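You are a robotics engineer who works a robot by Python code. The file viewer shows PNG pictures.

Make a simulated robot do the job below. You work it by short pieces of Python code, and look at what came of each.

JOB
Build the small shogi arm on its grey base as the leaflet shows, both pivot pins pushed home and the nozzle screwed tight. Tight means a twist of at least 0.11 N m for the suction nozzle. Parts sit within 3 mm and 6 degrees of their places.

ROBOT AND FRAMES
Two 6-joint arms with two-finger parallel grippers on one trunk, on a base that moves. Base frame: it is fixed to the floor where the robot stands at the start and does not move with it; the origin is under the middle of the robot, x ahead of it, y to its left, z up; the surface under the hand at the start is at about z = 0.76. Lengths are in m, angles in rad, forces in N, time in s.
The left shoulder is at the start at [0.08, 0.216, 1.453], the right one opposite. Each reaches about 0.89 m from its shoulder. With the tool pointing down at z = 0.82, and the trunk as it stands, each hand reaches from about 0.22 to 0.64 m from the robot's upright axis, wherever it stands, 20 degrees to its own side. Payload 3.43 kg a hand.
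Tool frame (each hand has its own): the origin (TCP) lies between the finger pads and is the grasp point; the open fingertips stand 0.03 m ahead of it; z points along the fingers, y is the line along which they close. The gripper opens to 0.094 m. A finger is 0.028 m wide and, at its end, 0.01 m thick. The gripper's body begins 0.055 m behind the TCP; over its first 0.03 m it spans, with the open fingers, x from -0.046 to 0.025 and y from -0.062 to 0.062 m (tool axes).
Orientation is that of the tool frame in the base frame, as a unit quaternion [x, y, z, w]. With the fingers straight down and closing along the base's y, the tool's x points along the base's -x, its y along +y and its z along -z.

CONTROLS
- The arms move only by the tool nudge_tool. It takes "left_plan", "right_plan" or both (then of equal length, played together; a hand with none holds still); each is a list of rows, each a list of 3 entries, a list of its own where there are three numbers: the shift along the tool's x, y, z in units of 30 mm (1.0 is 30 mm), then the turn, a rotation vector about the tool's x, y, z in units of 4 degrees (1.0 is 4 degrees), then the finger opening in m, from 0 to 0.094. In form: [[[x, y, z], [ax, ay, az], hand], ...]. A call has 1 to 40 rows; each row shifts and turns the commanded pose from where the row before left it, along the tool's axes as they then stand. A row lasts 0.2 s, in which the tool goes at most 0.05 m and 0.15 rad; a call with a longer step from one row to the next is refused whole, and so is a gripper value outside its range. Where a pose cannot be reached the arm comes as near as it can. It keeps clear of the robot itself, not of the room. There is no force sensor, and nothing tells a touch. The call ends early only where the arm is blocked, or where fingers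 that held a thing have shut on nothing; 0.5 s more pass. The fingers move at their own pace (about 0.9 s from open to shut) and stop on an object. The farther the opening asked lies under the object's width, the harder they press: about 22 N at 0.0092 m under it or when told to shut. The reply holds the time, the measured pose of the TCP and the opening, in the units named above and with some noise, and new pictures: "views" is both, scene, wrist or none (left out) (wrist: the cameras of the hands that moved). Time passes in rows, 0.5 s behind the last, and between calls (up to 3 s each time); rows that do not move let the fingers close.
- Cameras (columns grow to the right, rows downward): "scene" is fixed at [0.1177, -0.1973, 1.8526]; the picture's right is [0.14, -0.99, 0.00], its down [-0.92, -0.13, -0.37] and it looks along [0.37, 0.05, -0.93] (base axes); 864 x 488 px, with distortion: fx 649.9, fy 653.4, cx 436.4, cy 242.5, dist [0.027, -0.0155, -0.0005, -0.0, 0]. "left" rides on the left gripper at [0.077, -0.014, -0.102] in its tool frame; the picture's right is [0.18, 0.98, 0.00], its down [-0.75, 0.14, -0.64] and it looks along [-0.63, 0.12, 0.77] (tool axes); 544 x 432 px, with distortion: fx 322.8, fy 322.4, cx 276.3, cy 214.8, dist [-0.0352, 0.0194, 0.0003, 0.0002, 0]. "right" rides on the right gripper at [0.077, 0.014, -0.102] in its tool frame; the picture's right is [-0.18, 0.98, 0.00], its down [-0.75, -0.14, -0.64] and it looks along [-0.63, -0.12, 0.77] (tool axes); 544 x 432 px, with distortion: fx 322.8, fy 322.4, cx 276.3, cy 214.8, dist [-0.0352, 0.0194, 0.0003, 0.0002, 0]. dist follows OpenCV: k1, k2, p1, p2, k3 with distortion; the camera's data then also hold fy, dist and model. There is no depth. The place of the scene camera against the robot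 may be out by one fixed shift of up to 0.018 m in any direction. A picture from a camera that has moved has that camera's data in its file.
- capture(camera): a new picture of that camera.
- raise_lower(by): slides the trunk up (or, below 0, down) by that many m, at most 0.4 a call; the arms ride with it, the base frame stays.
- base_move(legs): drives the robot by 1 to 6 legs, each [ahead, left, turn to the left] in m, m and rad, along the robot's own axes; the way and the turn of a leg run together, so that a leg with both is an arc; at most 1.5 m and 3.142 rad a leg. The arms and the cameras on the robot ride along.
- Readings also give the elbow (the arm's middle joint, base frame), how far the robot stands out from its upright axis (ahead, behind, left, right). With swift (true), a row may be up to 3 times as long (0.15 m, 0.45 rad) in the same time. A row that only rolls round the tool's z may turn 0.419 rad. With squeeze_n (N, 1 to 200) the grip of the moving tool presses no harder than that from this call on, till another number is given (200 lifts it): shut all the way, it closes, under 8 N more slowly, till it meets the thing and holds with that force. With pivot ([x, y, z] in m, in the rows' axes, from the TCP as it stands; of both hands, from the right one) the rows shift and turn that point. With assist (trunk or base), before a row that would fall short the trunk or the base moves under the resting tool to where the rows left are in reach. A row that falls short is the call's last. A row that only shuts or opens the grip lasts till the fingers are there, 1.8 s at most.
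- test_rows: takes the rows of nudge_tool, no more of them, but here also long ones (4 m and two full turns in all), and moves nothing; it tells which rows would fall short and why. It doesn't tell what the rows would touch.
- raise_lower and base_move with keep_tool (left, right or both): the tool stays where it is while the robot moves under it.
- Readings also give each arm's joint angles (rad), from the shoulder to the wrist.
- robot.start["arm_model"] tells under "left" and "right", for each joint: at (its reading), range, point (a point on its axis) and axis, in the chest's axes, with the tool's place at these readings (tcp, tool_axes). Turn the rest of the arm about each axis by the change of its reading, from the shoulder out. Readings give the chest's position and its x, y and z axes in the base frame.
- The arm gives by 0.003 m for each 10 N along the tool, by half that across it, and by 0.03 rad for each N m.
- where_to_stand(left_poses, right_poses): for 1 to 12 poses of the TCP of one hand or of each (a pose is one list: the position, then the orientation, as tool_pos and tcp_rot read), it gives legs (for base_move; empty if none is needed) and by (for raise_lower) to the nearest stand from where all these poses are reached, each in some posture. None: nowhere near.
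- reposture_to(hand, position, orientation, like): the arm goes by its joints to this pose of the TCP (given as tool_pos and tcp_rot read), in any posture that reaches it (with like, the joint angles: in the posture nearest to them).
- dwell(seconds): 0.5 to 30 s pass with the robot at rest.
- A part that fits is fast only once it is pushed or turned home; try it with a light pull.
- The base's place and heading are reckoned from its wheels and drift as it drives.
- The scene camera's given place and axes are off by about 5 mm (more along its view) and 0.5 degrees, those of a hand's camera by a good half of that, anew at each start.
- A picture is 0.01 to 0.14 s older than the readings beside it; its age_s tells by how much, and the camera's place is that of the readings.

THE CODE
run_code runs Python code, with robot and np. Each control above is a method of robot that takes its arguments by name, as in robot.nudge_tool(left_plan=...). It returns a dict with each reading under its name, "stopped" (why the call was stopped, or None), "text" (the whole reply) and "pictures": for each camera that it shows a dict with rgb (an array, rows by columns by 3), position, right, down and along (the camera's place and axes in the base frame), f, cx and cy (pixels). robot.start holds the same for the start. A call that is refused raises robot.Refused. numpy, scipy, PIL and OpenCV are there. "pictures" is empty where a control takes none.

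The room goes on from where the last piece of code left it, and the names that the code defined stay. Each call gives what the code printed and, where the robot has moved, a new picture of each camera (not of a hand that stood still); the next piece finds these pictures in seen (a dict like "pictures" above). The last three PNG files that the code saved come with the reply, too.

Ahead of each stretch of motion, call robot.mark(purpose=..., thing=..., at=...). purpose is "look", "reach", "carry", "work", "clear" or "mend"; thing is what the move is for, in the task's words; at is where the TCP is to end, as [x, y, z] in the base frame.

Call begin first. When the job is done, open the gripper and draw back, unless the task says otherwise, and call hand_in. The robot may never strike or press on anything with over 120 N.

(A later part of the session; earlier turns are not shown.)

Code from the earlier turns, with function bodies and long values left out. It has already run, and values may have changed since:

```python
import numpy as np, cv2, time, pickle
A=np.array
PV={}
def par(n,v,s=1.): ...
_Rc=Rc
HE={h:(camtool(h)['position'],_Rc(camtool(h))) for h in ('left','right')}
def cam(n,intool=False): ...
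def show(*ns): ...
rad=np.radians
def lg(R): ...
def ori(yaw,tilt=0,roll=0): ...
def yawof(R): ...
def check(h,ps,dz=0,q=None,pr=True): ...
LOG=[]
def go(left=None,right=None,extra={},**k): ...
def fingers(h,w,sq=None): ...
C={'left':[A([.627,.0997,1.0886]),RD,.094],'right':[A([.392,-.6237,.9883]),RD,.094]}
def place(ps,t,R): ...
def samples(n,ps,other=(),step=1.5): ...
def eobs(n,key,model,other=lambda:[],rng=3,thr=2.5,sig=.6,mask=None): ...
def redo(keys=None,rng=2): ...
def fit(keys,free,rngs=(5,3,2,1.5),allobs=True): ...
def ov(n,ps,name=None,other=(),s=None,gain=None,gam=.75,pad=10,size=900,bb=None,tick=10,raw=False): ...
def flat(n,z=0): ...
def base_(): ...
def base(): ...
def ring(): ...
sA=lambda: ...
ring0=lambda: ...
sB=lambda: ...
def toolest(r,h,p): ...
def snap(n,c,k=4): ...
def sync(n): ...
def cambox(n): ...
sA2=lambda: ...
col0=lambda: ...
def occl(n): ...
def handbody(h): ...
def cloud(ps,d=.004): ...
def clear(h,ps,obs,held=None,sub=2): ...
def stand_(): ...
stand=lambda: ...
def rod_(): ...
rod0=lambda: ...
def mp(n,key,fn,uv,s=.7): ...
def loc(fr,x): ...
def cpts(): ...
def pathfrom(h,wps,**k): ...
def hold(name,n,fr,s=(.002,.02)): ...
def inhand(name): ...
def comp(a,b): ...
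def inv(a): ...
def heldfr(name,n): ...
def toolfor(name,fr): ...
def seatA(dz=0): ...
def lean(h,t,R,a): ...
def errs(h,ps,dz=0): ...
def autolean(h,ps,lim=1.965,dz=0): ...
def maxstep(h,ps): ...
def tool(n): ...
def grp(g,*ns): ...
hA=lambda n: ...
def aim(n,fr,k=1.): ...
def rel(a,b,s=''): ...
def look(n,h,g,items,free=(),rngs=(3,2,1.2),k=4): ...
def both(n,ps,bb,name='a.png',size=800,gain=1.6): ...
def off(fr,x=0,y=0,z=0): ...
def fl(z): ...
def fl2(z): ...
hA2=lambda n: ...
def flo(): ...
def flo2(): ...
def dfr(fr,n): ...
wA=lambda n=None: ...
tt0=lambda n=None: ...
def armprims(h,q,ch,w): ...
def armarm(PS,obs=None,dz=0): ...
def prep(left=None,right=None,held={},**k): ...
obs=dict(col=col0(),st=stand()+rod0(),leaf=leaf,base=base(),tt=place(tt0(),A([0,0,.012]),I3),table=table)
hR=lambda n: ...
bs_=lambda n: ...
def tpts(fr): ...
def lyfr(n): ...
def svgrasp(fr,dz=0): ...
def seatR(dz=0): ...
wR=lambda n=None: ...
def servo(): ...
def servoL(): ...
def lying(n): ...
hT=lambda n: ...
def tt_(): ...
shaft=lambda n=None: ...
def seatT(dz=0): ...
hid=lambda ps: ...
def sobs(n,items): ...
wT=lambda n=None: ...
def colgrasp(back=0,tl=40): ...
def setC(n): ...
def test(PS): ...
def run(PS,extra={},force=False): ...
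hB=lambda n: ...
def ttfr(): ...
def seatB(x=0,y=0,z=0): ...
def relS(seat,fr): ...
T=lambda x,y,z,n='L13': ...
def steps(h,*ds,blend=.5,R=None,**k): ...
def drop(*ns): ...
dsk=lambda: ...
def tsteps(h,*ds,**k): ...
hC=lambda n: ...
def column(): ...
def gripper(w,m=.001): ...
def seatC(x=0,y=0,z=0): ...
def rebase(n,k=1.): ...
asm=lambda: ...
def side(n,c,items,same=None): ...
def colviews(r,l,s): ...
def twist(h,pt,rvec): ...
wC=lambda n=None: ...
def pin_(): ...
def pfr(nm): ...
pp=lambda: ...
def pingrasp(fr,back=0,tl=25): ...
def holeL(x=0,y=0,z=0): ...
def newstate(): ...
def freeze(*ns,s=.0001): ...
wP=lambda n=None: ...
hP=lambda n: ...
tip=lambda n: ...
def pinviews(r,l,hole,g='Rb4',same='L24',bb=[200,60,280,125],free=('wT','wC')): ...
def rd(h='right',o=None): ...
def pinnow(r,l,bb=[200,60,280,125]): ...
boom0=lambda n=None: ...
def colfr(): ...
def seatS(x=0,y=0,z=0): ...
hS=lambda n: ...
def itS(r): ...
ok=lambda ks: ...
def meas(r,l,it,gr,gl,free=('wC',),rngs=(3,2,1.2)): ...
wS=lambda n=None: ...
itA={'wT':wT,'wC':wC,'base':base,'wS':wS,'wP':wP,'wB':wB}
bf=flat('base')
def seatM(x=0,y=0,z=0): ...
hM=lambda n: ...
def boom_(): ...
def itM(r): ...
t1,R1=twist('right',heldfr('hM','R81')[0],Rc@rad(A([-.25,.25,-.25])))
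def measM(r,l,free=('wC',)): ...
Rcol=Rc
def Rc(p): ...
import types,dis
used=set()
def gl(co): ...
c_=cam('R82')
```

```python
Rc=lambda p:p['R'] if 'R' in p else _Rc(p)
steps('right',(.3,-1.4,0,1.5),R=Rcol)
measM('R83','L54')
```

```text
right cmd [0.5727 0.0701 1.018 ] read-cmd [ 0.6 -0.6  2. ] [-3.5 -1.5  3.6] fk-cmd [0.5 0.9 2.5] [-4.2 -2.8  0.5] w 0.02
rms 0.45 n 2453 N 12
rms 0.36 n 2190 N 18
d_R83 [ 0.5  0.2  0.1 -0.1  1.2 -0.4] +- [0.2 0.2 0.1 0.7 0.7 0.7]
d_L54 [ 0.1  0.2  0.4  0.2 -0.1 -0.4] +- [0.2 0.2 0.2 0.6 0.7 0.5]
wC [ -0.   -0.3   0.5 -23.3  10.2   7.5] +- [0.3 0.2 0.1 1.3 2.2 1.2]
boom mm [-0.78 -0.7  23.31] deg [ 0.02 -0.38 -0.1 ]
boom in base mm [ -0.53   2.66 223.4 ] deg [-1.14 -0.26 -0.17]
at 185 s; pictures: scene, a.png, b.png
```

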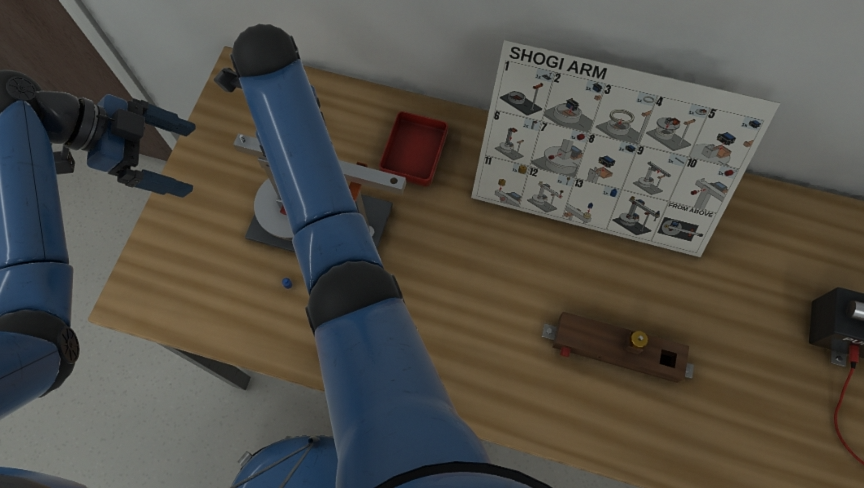

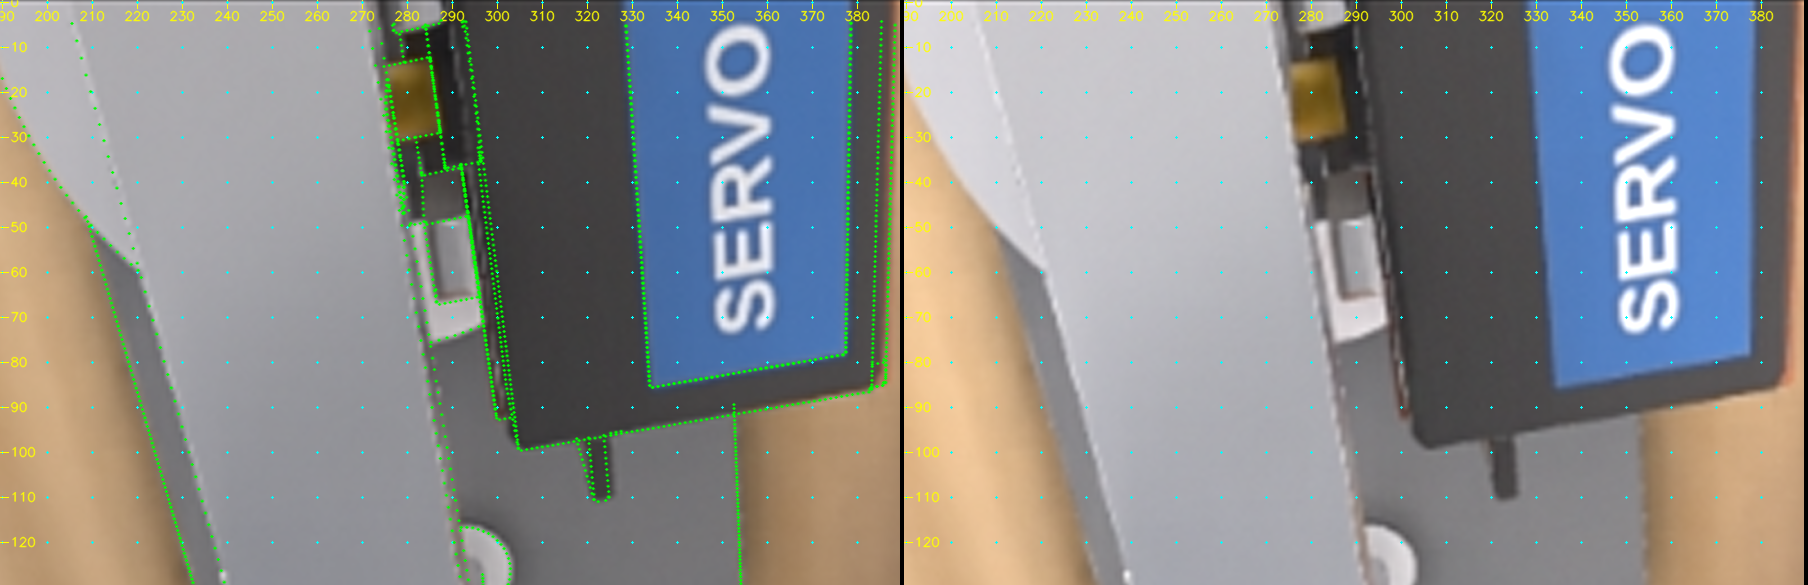

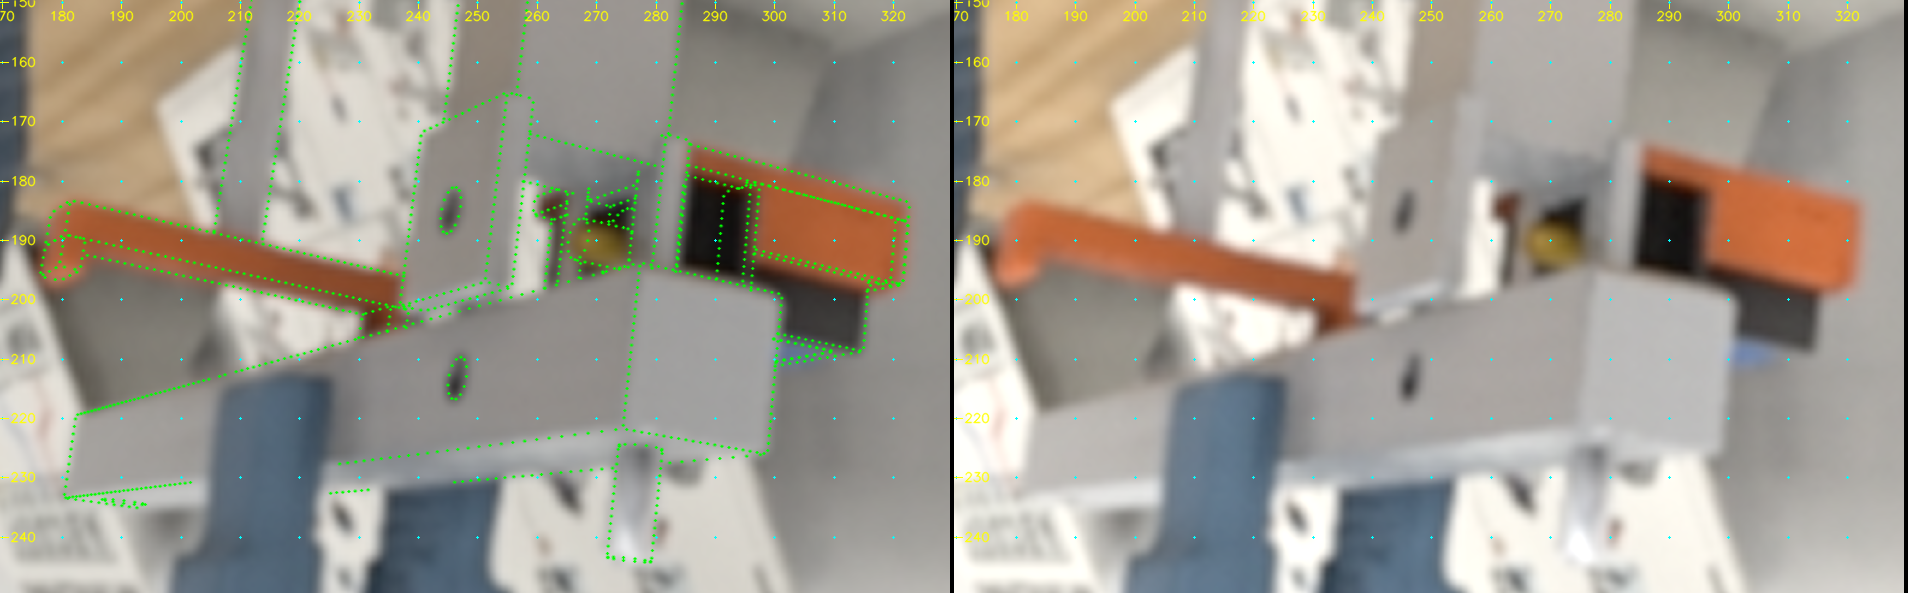

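```python
steps('right',(.5,.45,-.8,1.2),(0,0,-3.0,1.5),R=Rcol,blend=.2)
measM('R84','L55')
```

```text
right cmd [0.573  0.0696 1.0142] read-cmd [-0.2  1.1  1.9] [-3.5 -1.5  3.6] fk-cmd [-0.6  2.2  2.4] [-5.2 -0.9  0.4] w 0.02
rms 0.51 n 2266 N 12
rms 0.35 n 2216 N 18
d_R84 [ 0.7  0.1 -0.2 -0.1  0.7 -0.1] +- [0.2 0.2 0.1 0.7 0.7 0.7]
d_L55 [-0.1  0.3  0.4  0.4 -0.4  0. ] +- [0.2 0.1 0.2 0.6 0.7 0.5]
wC [ -0.4  -0.5   0.5 -18.1  12.1   9. ] +- [0.3 0.2 0.1 1.2 2.2 1.1]
boom mm [-1.29 -0.38 19.35] deg [-0.32 -0.55 -0.17]
boom in base mm [ -1.1    1.87 219.49] deg [-1.17 -0.33 -0.16]
at 186 s; pictures: scene, right, a.png, b.png
```

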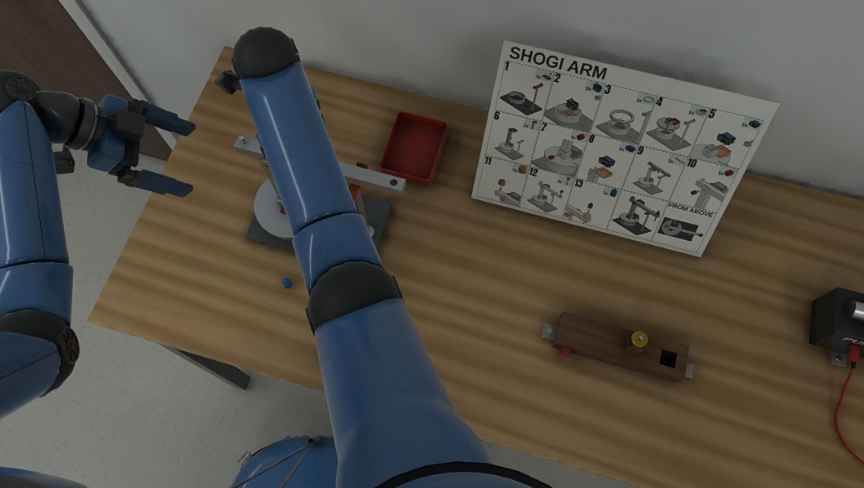

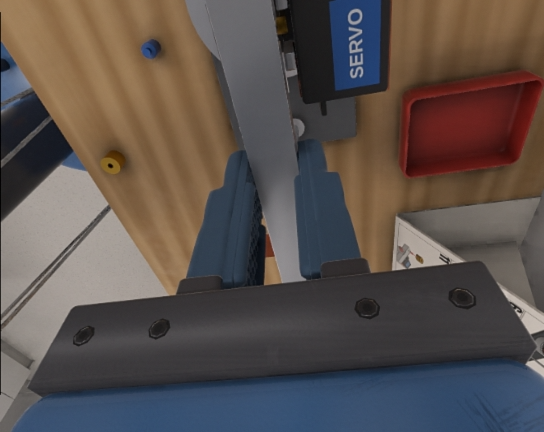

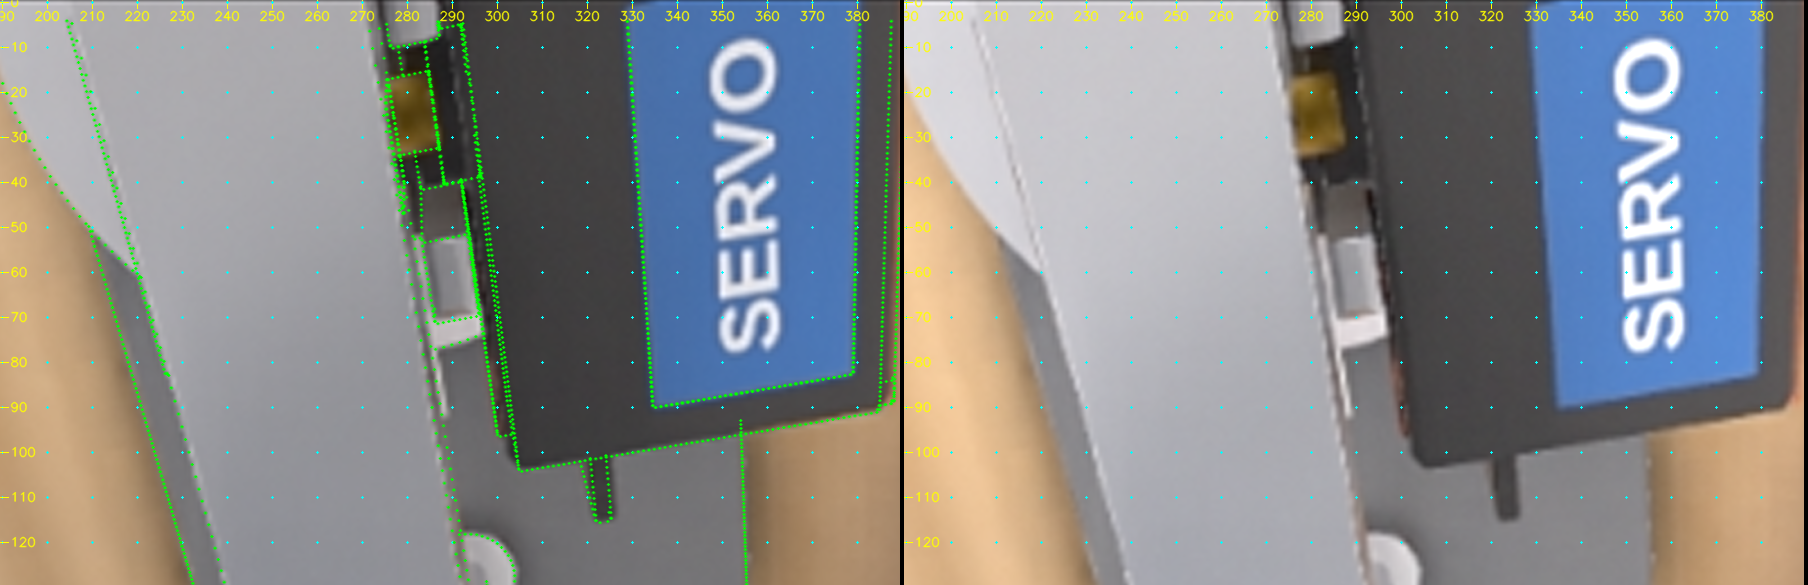

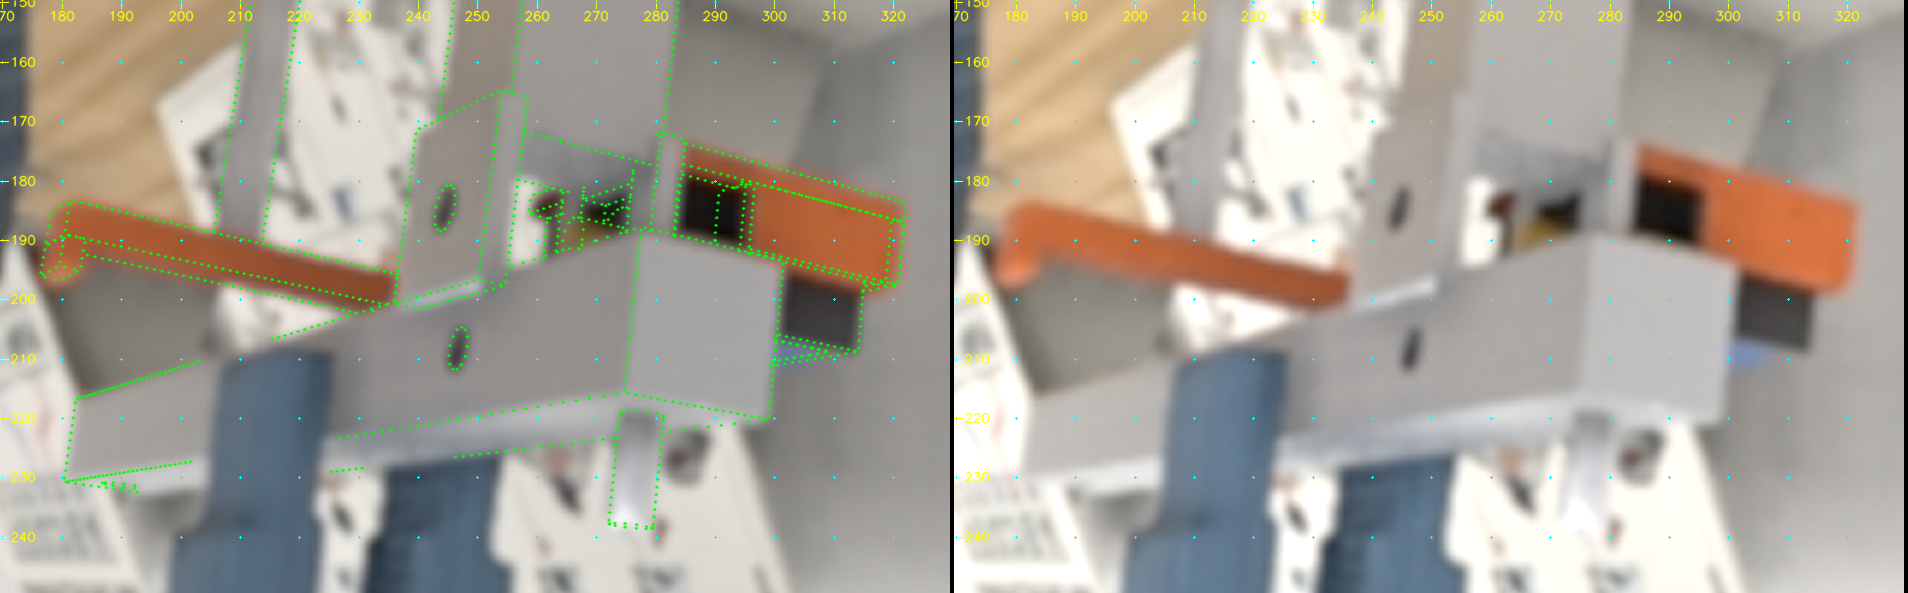

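```python
t1,R1=twist('right',heldfr('hM','R84')[0],Rcol@rad(A([0,.25,0])))
go(right=[(t1+Rcol@A([1.1,.5,-5.4])*1e-3,R1,None,.0027)])
measM('R85','L56')
```

```text
right cmd [0.5732 0.0683 1.0085] read-cmd [ 0.  -0.6  2.5] [ 2.1 -0.2  2. ] fk-cmd [-1.2  1.4  2.9] [2.1 1.7 1.8] w 0.02
rms 0.43 n 2387 N 12
rms 0.34 n 2191 N 18
d_R85 [ 0.4 -0.1  0.4 -1.1  0.8 -0.1] +- [0.2 0.2 0.1 0.7 0.7 0.7]
d_L56 [-0.1  0.2  0.6  0.5 -0.3 -0.1] +- [0.2 0.2 0.2 0.6 0.7 0.6]
wC [ -0.4  -0.6   0.7 -21.6  11.7   8.1] +- [0.3 0.2 0.1 1.3 2.3 1.2]
boom mm [ 1.06 -0.43 14.79] deg [-0.24  0.04 -0.13]
boom in base mm [  1.22   2.26 215.07] deg [-1.29  0.24 -0.17]
at 188 s; pictures: scene, right, a.png, b.png
```

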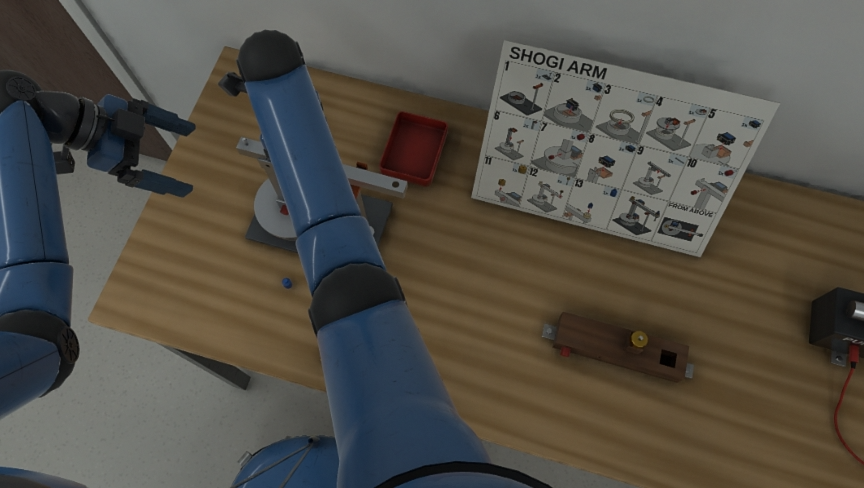

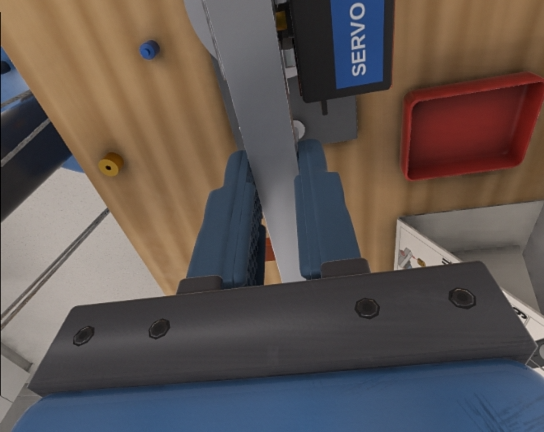

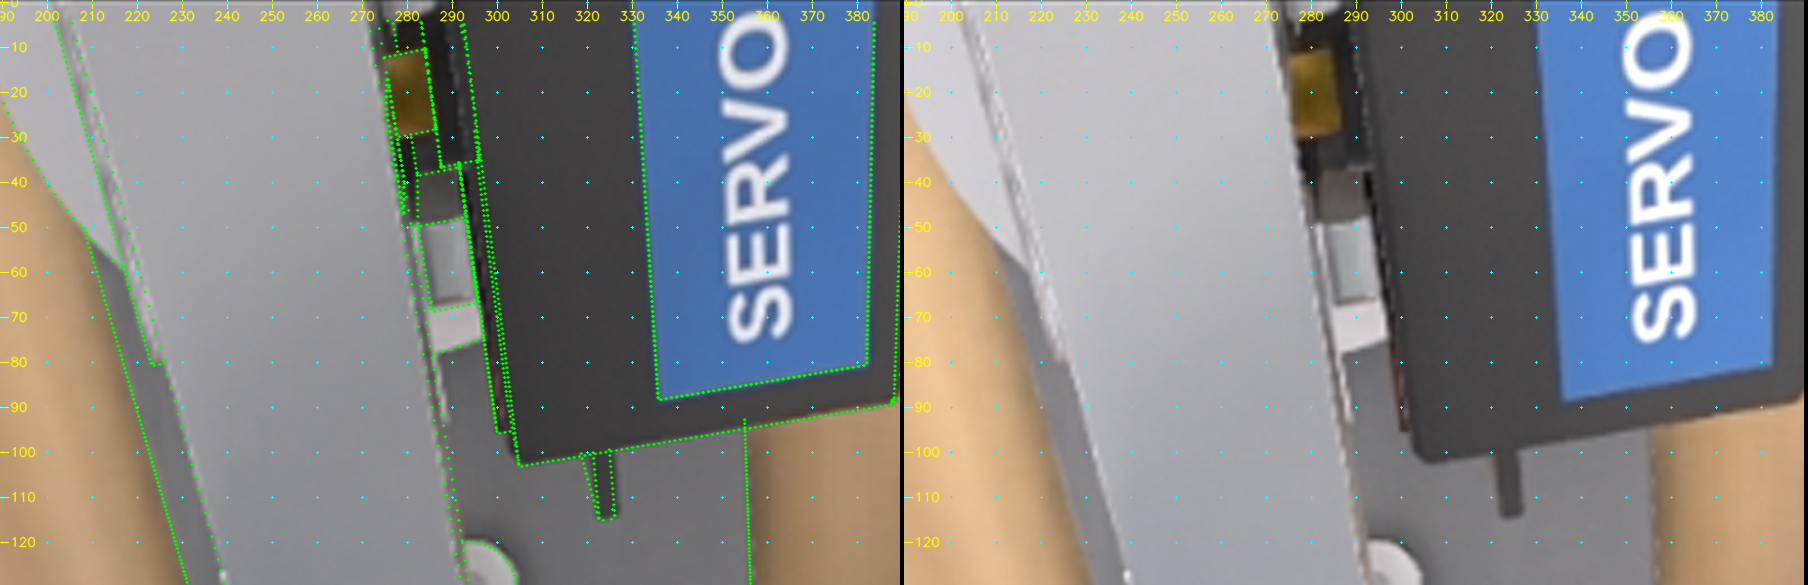

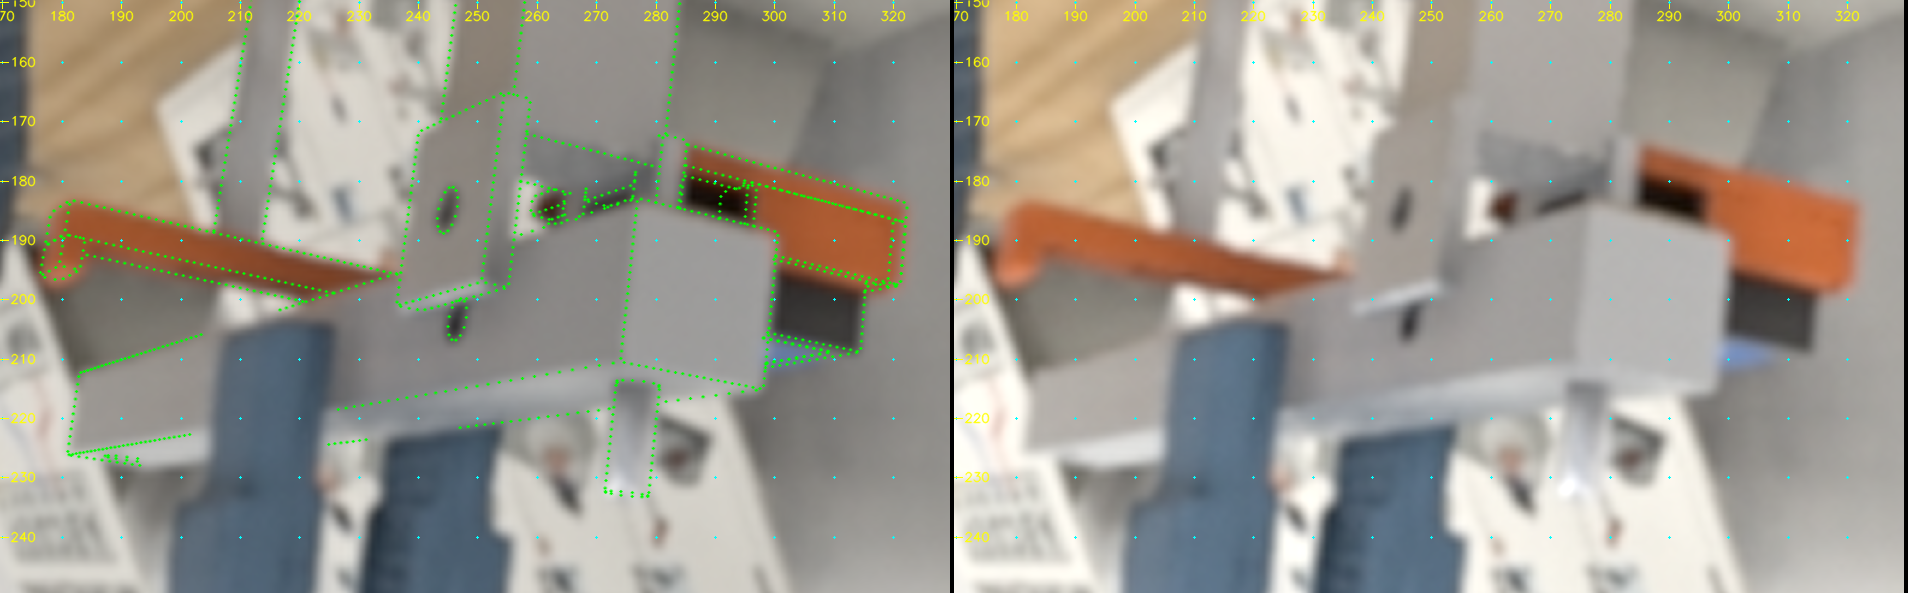

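```python
steps('right',(-.7,.2,-2.5,2.6),(0,0,-6.,2.),R=Rcol,blend=.2)
measM('R86','L57')
```

```text
right cmd [0.5733 0.069  1.    ] read-cmd [-0.5  0.3  1.6] [1.  4.1 2.1] fk-cmd [-0.7  2.3  2.7] [1.7 2.6 3.1] w 0.02
rms 0.51 n 2456 N 12
rms 0.36 n 2181 N 18
d_R86 [ 1.1 -0.1  0.3 -1.  -0.5 -0.7] +- [0.2 0.2 0.1 0.8 0.8 0.7]
d_L57 [ 0.   0.2  0.4  0.3 -0.4 -0.2] +- [0.2 0.2 0.2 0.6 0.7 0.6]
wC [  0.1  -0.4   0.6 -23.6   8.6   9.5] +- [0.3 0.2 0.1 1.2 2.  1.1]
boom mm [-0.52 -0.04  5.87] deg [-0.18  0.15 -0.2 ]
boom in base mm [ -0.38   2.94 206.02] deg [-1.35  0.17 -0.16]
at 189 s; pictures: scene, right, a.png, b.png
```

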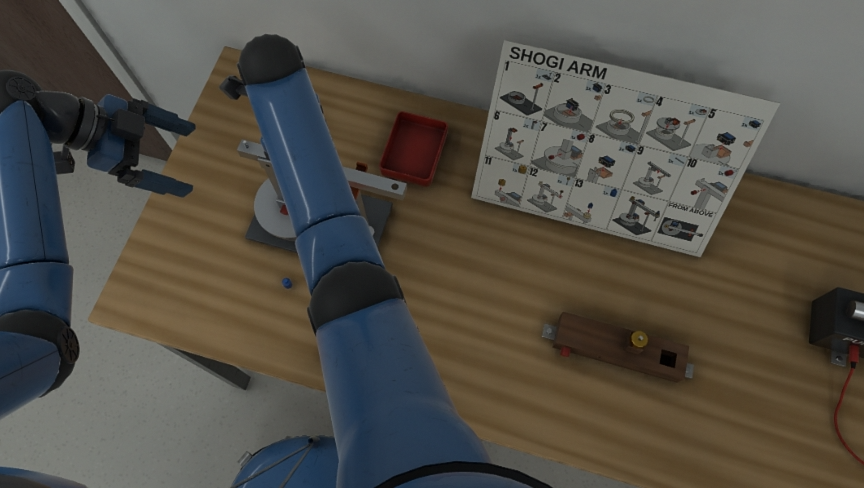

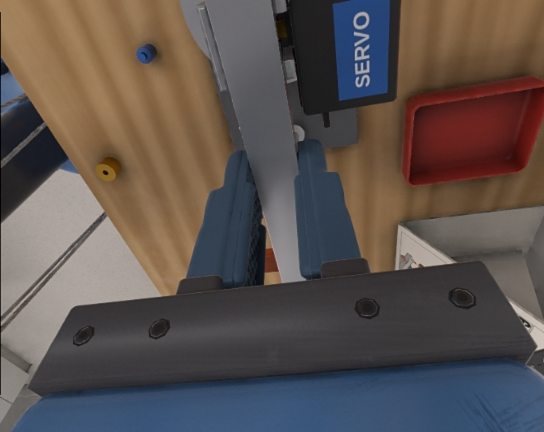

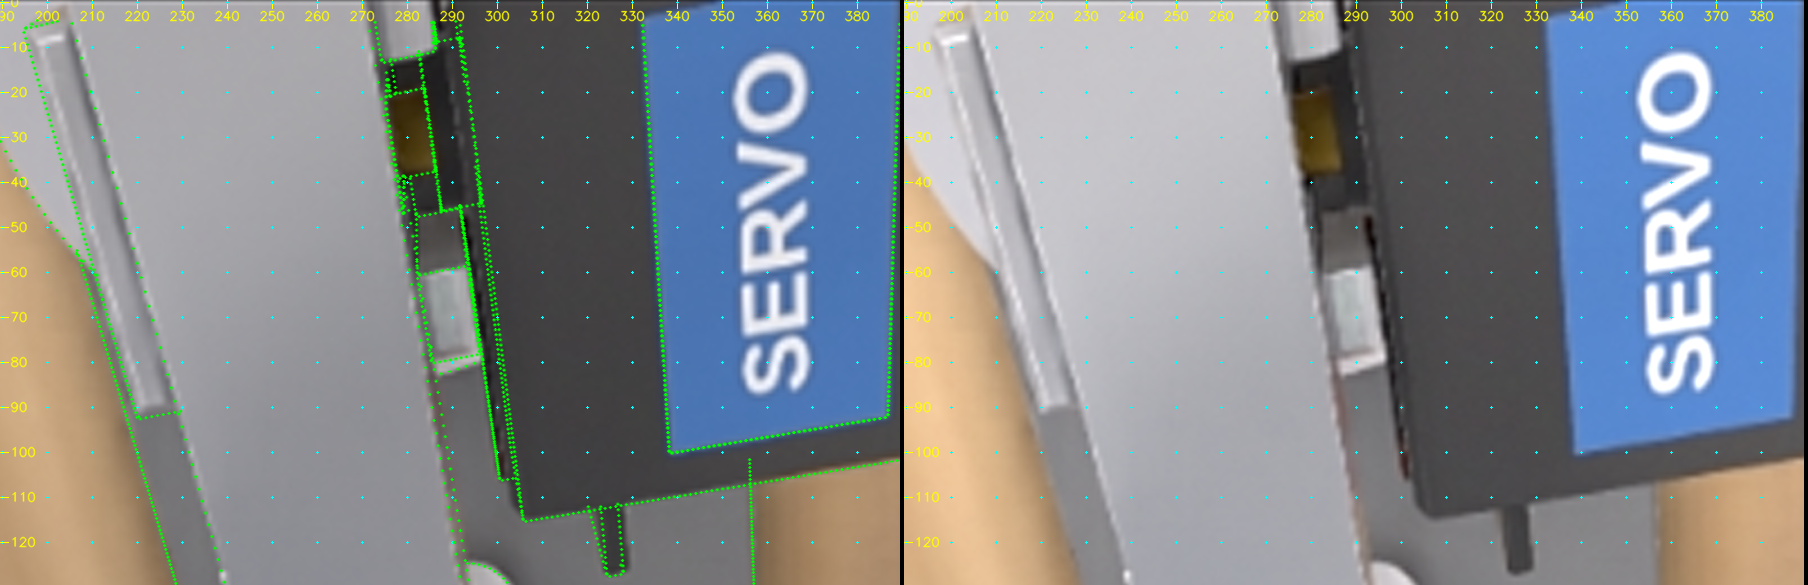

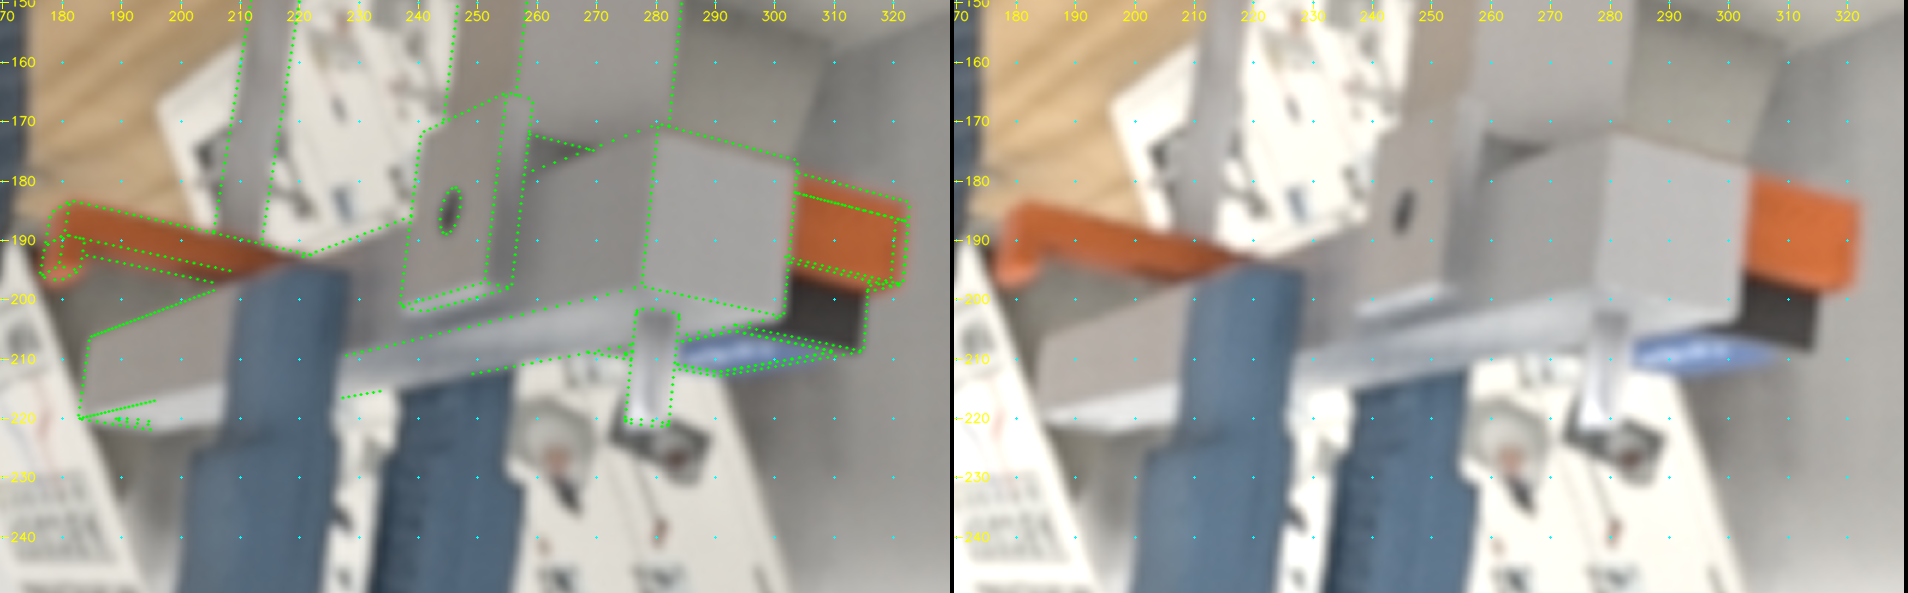

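```python
steps('right',(.45,0,-6.2,2.1),R=Rcol,blend=.2)
measM('R87','L58')
```

```text
right cmd [0.5731 0.0686 0.9938] read-cmd [0.1 1.7 3.9] [-5.  -1.1  3.6] fk-cmd [0.4 2.5 4.7] [-3.9 -2.1  3.1] w 0.02
rms 0.51 n 2480 N 12
rms 0.37 n 2277 N 18
d_R87 [ 0.7 -1.  -0.3 -1.   1.2 -0.7] +- [0.2 0.2 0.1 0.8 0.8 0.7]
d_L58 [-0.2  0.3  0.6  0.2 -1.1  0.3] +- [0.2 0.2 0.2 0.6 0.7 0.6]
wC [  0.8   0.    0.8 -21.5   5.1   8. ] +- [0.3 0.1 0.1 1.2 2.  1. ]
boom mm [-0.24 -0.27  0.64] deg [-0.11  0.04 -0.07]
boom in base mm [  0.03   2.75 201.04] deg [-1.16 -0.14 -0.12]
at 190 s; pictures: scene, right, a.png, b.png
```

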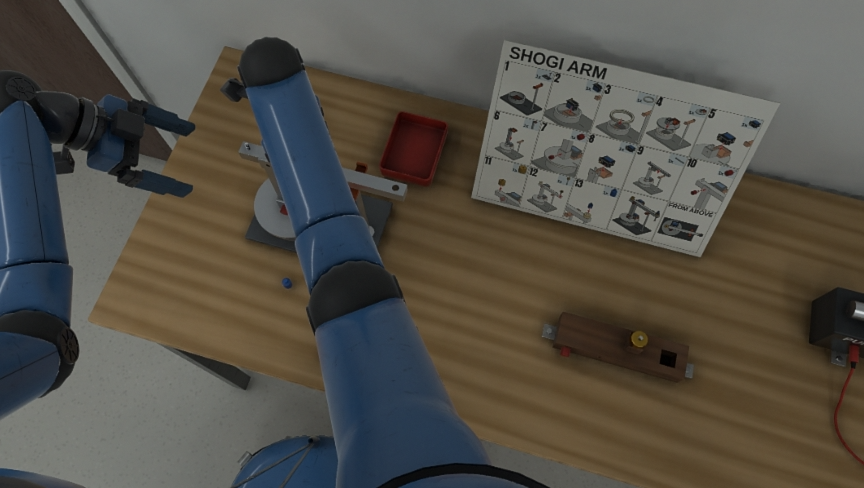

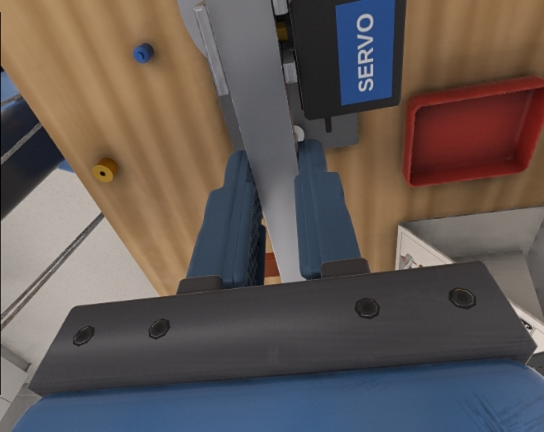

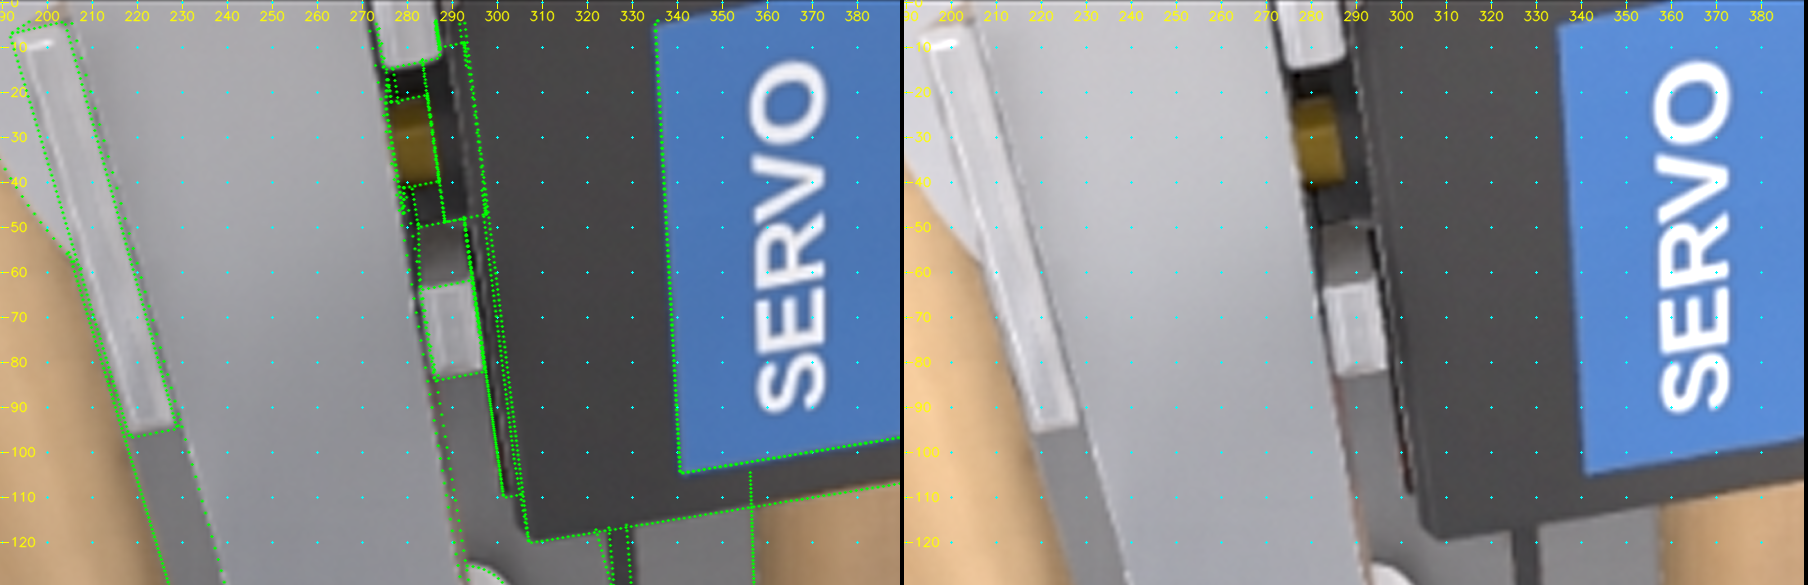

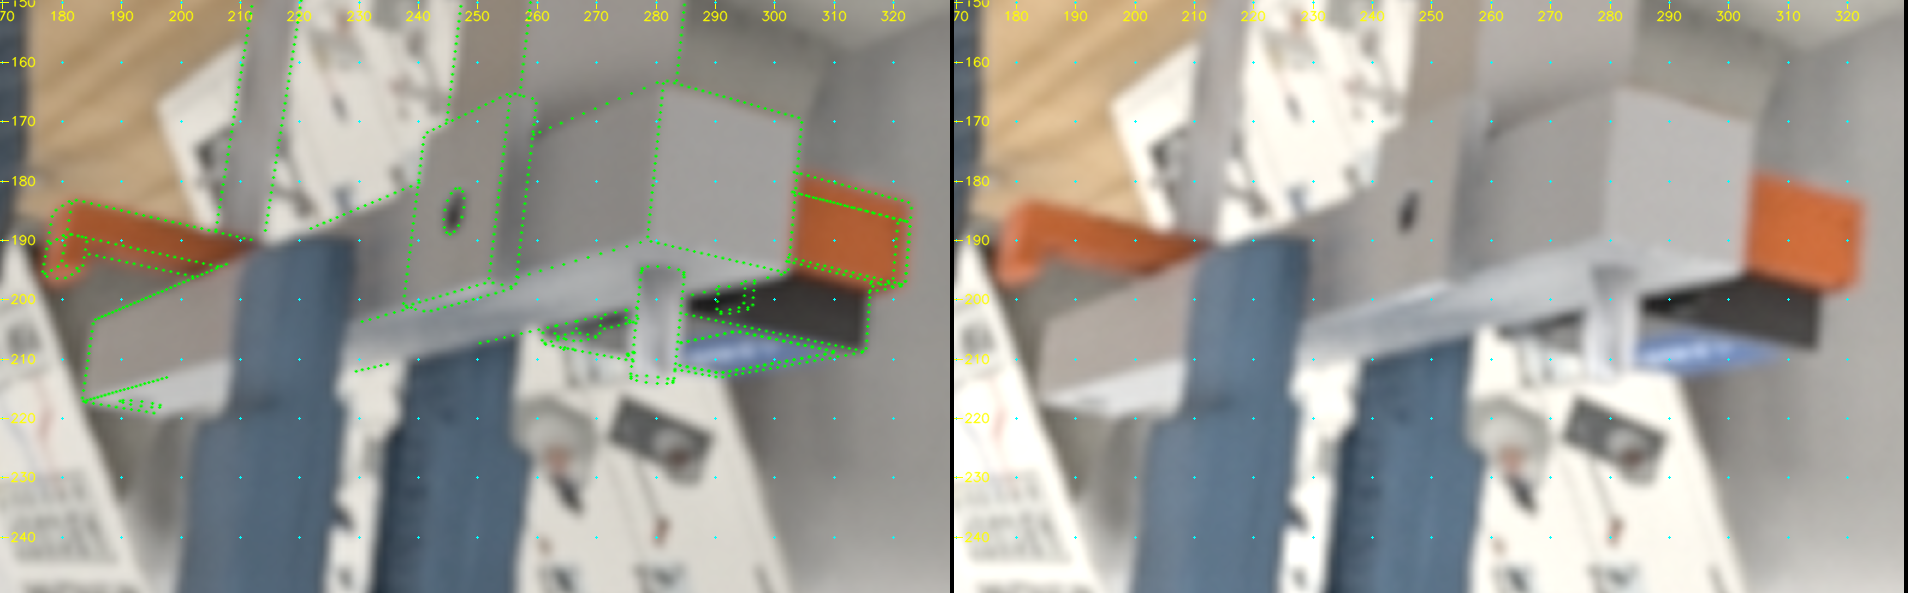

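```python
par('wM',[0,0,.0005,0,0,0],[.001,.0004,.0006,.015,.01,.02]);mfr=lambda:dfr(seatM(),'wM');wM=lambda n=None:place(boom_(),*mfr())
itA['wM']=wM;obs['boom']=wM()[:2];obs['col']=wC()+wS()[:5]
def pingrasp2(fr,y=-3.4,z=-7,tl=5):
    R=fr[1]@ori(90,tl);return loc(fr,[0,y*1e-3,z*1e-3])-R@[-.0136,0,.0325],R
gP=pingrasp2(pfr('p1'));print(gP[0],yawof(gP[1]))
def holeU(x=0,y=0,z=0): return off(colfr(),x,y-PV['cear'][0]*1e3,z+PV['chole'][0]*1e3)
pU=pingrasp2(holeU());print(pU[0]);check('right',[(*pU,0.)])
t,R,w=C['right'];up=Rcol[:,2]
pre=gP[0]+[0,0,.02]
C0=list(C['right']);C['right'][2]=.032
PS=prep(right=[(t+up*.03,None,None,.012),(A([.515,-.03,1.03]),ori(-72),None,.04),(A([.40,-.33,.89]),gP[1],None,.045),(pre+[0,0,.018],None,None,.028),(pre,None,None,.011)],blend=.4)
C['right']=C0
PS['right']=[(t,R,.032)]+PS['right']
bk=gP[0]-pfr('p1')[1][:,1]*.026
print(test({'right':PS['right']+[(gP[0],gP[1],.03),(bk,gP[1],.03),(bk+[0,0,.03],gP[1],.03)]}))
```

```text
[ 0.3798 -0.3689  0.8044] -7.834078924107326
[0.5488 0.1313 0.994 ]
right 1 rows err 0.0000 margin [1.22 1.5  0.94 2.81 0.41 2.21] end [-0.65  0.67  0.98 -0.05 -1.6   0.79] elbow [ 0.28 -0.06  1.21] minz 1.21 maxdq 0.00
right 19 rows err 0.0000 margin [1.35 1.06 0.76 2.83 0.06 0.77] end [ 0.49 -0.07  1.5   0.03 -1.35 -0.36] elbow [ 0.09 -0.22  1.11] minz 1.11 maxdq 0.25
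  step 0.041 0.132
right clear {'fing-col': (8.9, 0), 'fing-boom': (4.4, 0), 'fing-base': (24.6, 6), 'fing-st': (4.8, 18), 'fing-pins': (13.4, 18)}
arm-arm 0.077 @0 links-obs 0.129 @10
every row is in reach
at 190 s; pictures: scene
```

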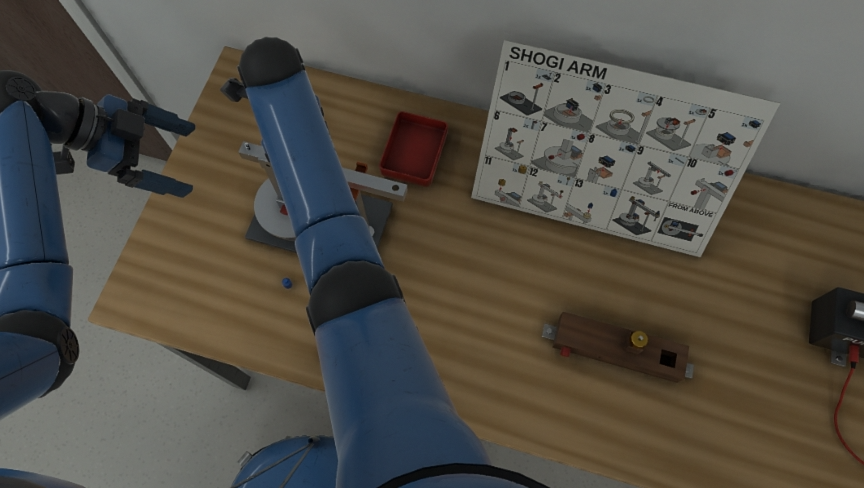

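```python
pre=gP[0]+[-.003,0,.02]
C['right']=[C0[0],C0[1],.032]
PS=prep(right=[(t+up*.03,None,None,.012),(A([.515,-.03,1.03]),ori(-72),None,.04),(A([.40,-.33,.89]),gP[1],None,.045),(pre+[0,0,.018],None,None,.028),(pre,None,None,.011)],blend=.4)
C['right']=C0
clear('right',PS['right'][1:],obs)
robot.mark(purpose='clear',thing='boom',at=list(PS['right'][1][0]))
fingers('right',.032)
robot.mark(purpose='reach',thing='upper pivot pin',at=list(gP[0]))
run(PS)
p1m=lambda n=None:place(pin_(),*pfr('p1'))
look('R88','right','Rp5',{'st':lambda n:stand(),'p1':p1m,'rod':lambda n:rod0()},free=('g_Rp5',),rngs=(6,4,3,2,1.2))
ov('R88',stand()+p1m()+rod0(),'a.png',size=1500,bb=[0,0,544,300])
rel(gP,tool('R88'),'tool vs grasp')
newstate();snap('S26','scene');snap('L59','left');grp('Lw4','L59')
for n in ['S26','L59']: sobs(n,itA)
ks=[(n,k) for n in ['S26','L59'] for k in itA]
fit(ks,['d_S26','d_L59','wC','wM'],(2,1.2),False);show('wC','wM');rel(bf,mfr(),'boom in base')
al=wM()+wC()+wS()+wT()+base()
both('S26',al,[220,115,420,245],name='b.png',size=950);both('L59',al,[170,150,330,250],name='c.png',size=950)
```

```text
right 19 rows err 0.0000 margin [1.35 1.06 0.76 2.83 0.05 0.77] end [ 0.5  -0.08  1.51  0.03 -1.35 -0.37] elbow [ 0.09 -0.22  1.11] minz 1.11 maxdq 0.25
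  step 0.041 0.132
right clear {'fing-col': (8.9, 0), 'fing-boom': (4.4, 0), 'fing-base': (25.0, 6), 'fing-st': (7.7, 18), 'fing-pins': (13.3, 18)}
arm-arm 0.077 @0 links-obs 0.128 @10
right clear {'fing-col': (9.1, 0), 'fing-boom': (4.9, 0), 'fing-base': (25.0, 5), 'fing-st': (7.7, 17), 'fing-pins': (13.3, 17)}
right cmd [0.5731 0.0686 0.9938] read-cmd [-0.5  0.1  1.5] [-2.   1.5  3.6] fk-cmd [0.5 2.7 3.3] [ 1.5 -0.9  4.4] w 0.0317
right cmd [ 0.3768 -0.3689  0.8244] read-cmd [ 2.9 -0.6  2.8] [ 3.6 -3.2  2.7] fk-cmd [2.7 0.4 2.9] [ 2.9 -4.8  3.7] w 0.0317
rms 0.29 n 658 N 12
d_R88 [ 0.  -0.1  0.  -0.1  0.2  0.1] +- [0.5 0.5 0.5 1.3 1.4 1.3]
g_Rp5 [ 0.2 -0.5  0.1 -0.3  0.7  0.6] +- [0.5 0.5 0.5 1.5 1.5 1.5]
tool vs grasp mm [ -1.47  -0.84 -22.26] deg [-0.2  -0.19 -0.16]
rms 0.34 n 2040 N 24
wC [  0.1  -0.4   0.7 -23.6   8.7   5.4] +- [0.3 0.2 0.1 1.3 2.1 3. ]
wM [ 0.3  0.2  0.6 28.7 -2.8  0.8] +- [0.2 0.1 0.1 4.8 2.4 3.1]
boom in base mm [  0.43   3.09 200.9 ] deg [ 0.48 -0.13 -0.15]
at 195 s; pictures: scene, right, a.png, b.png, c.png
```

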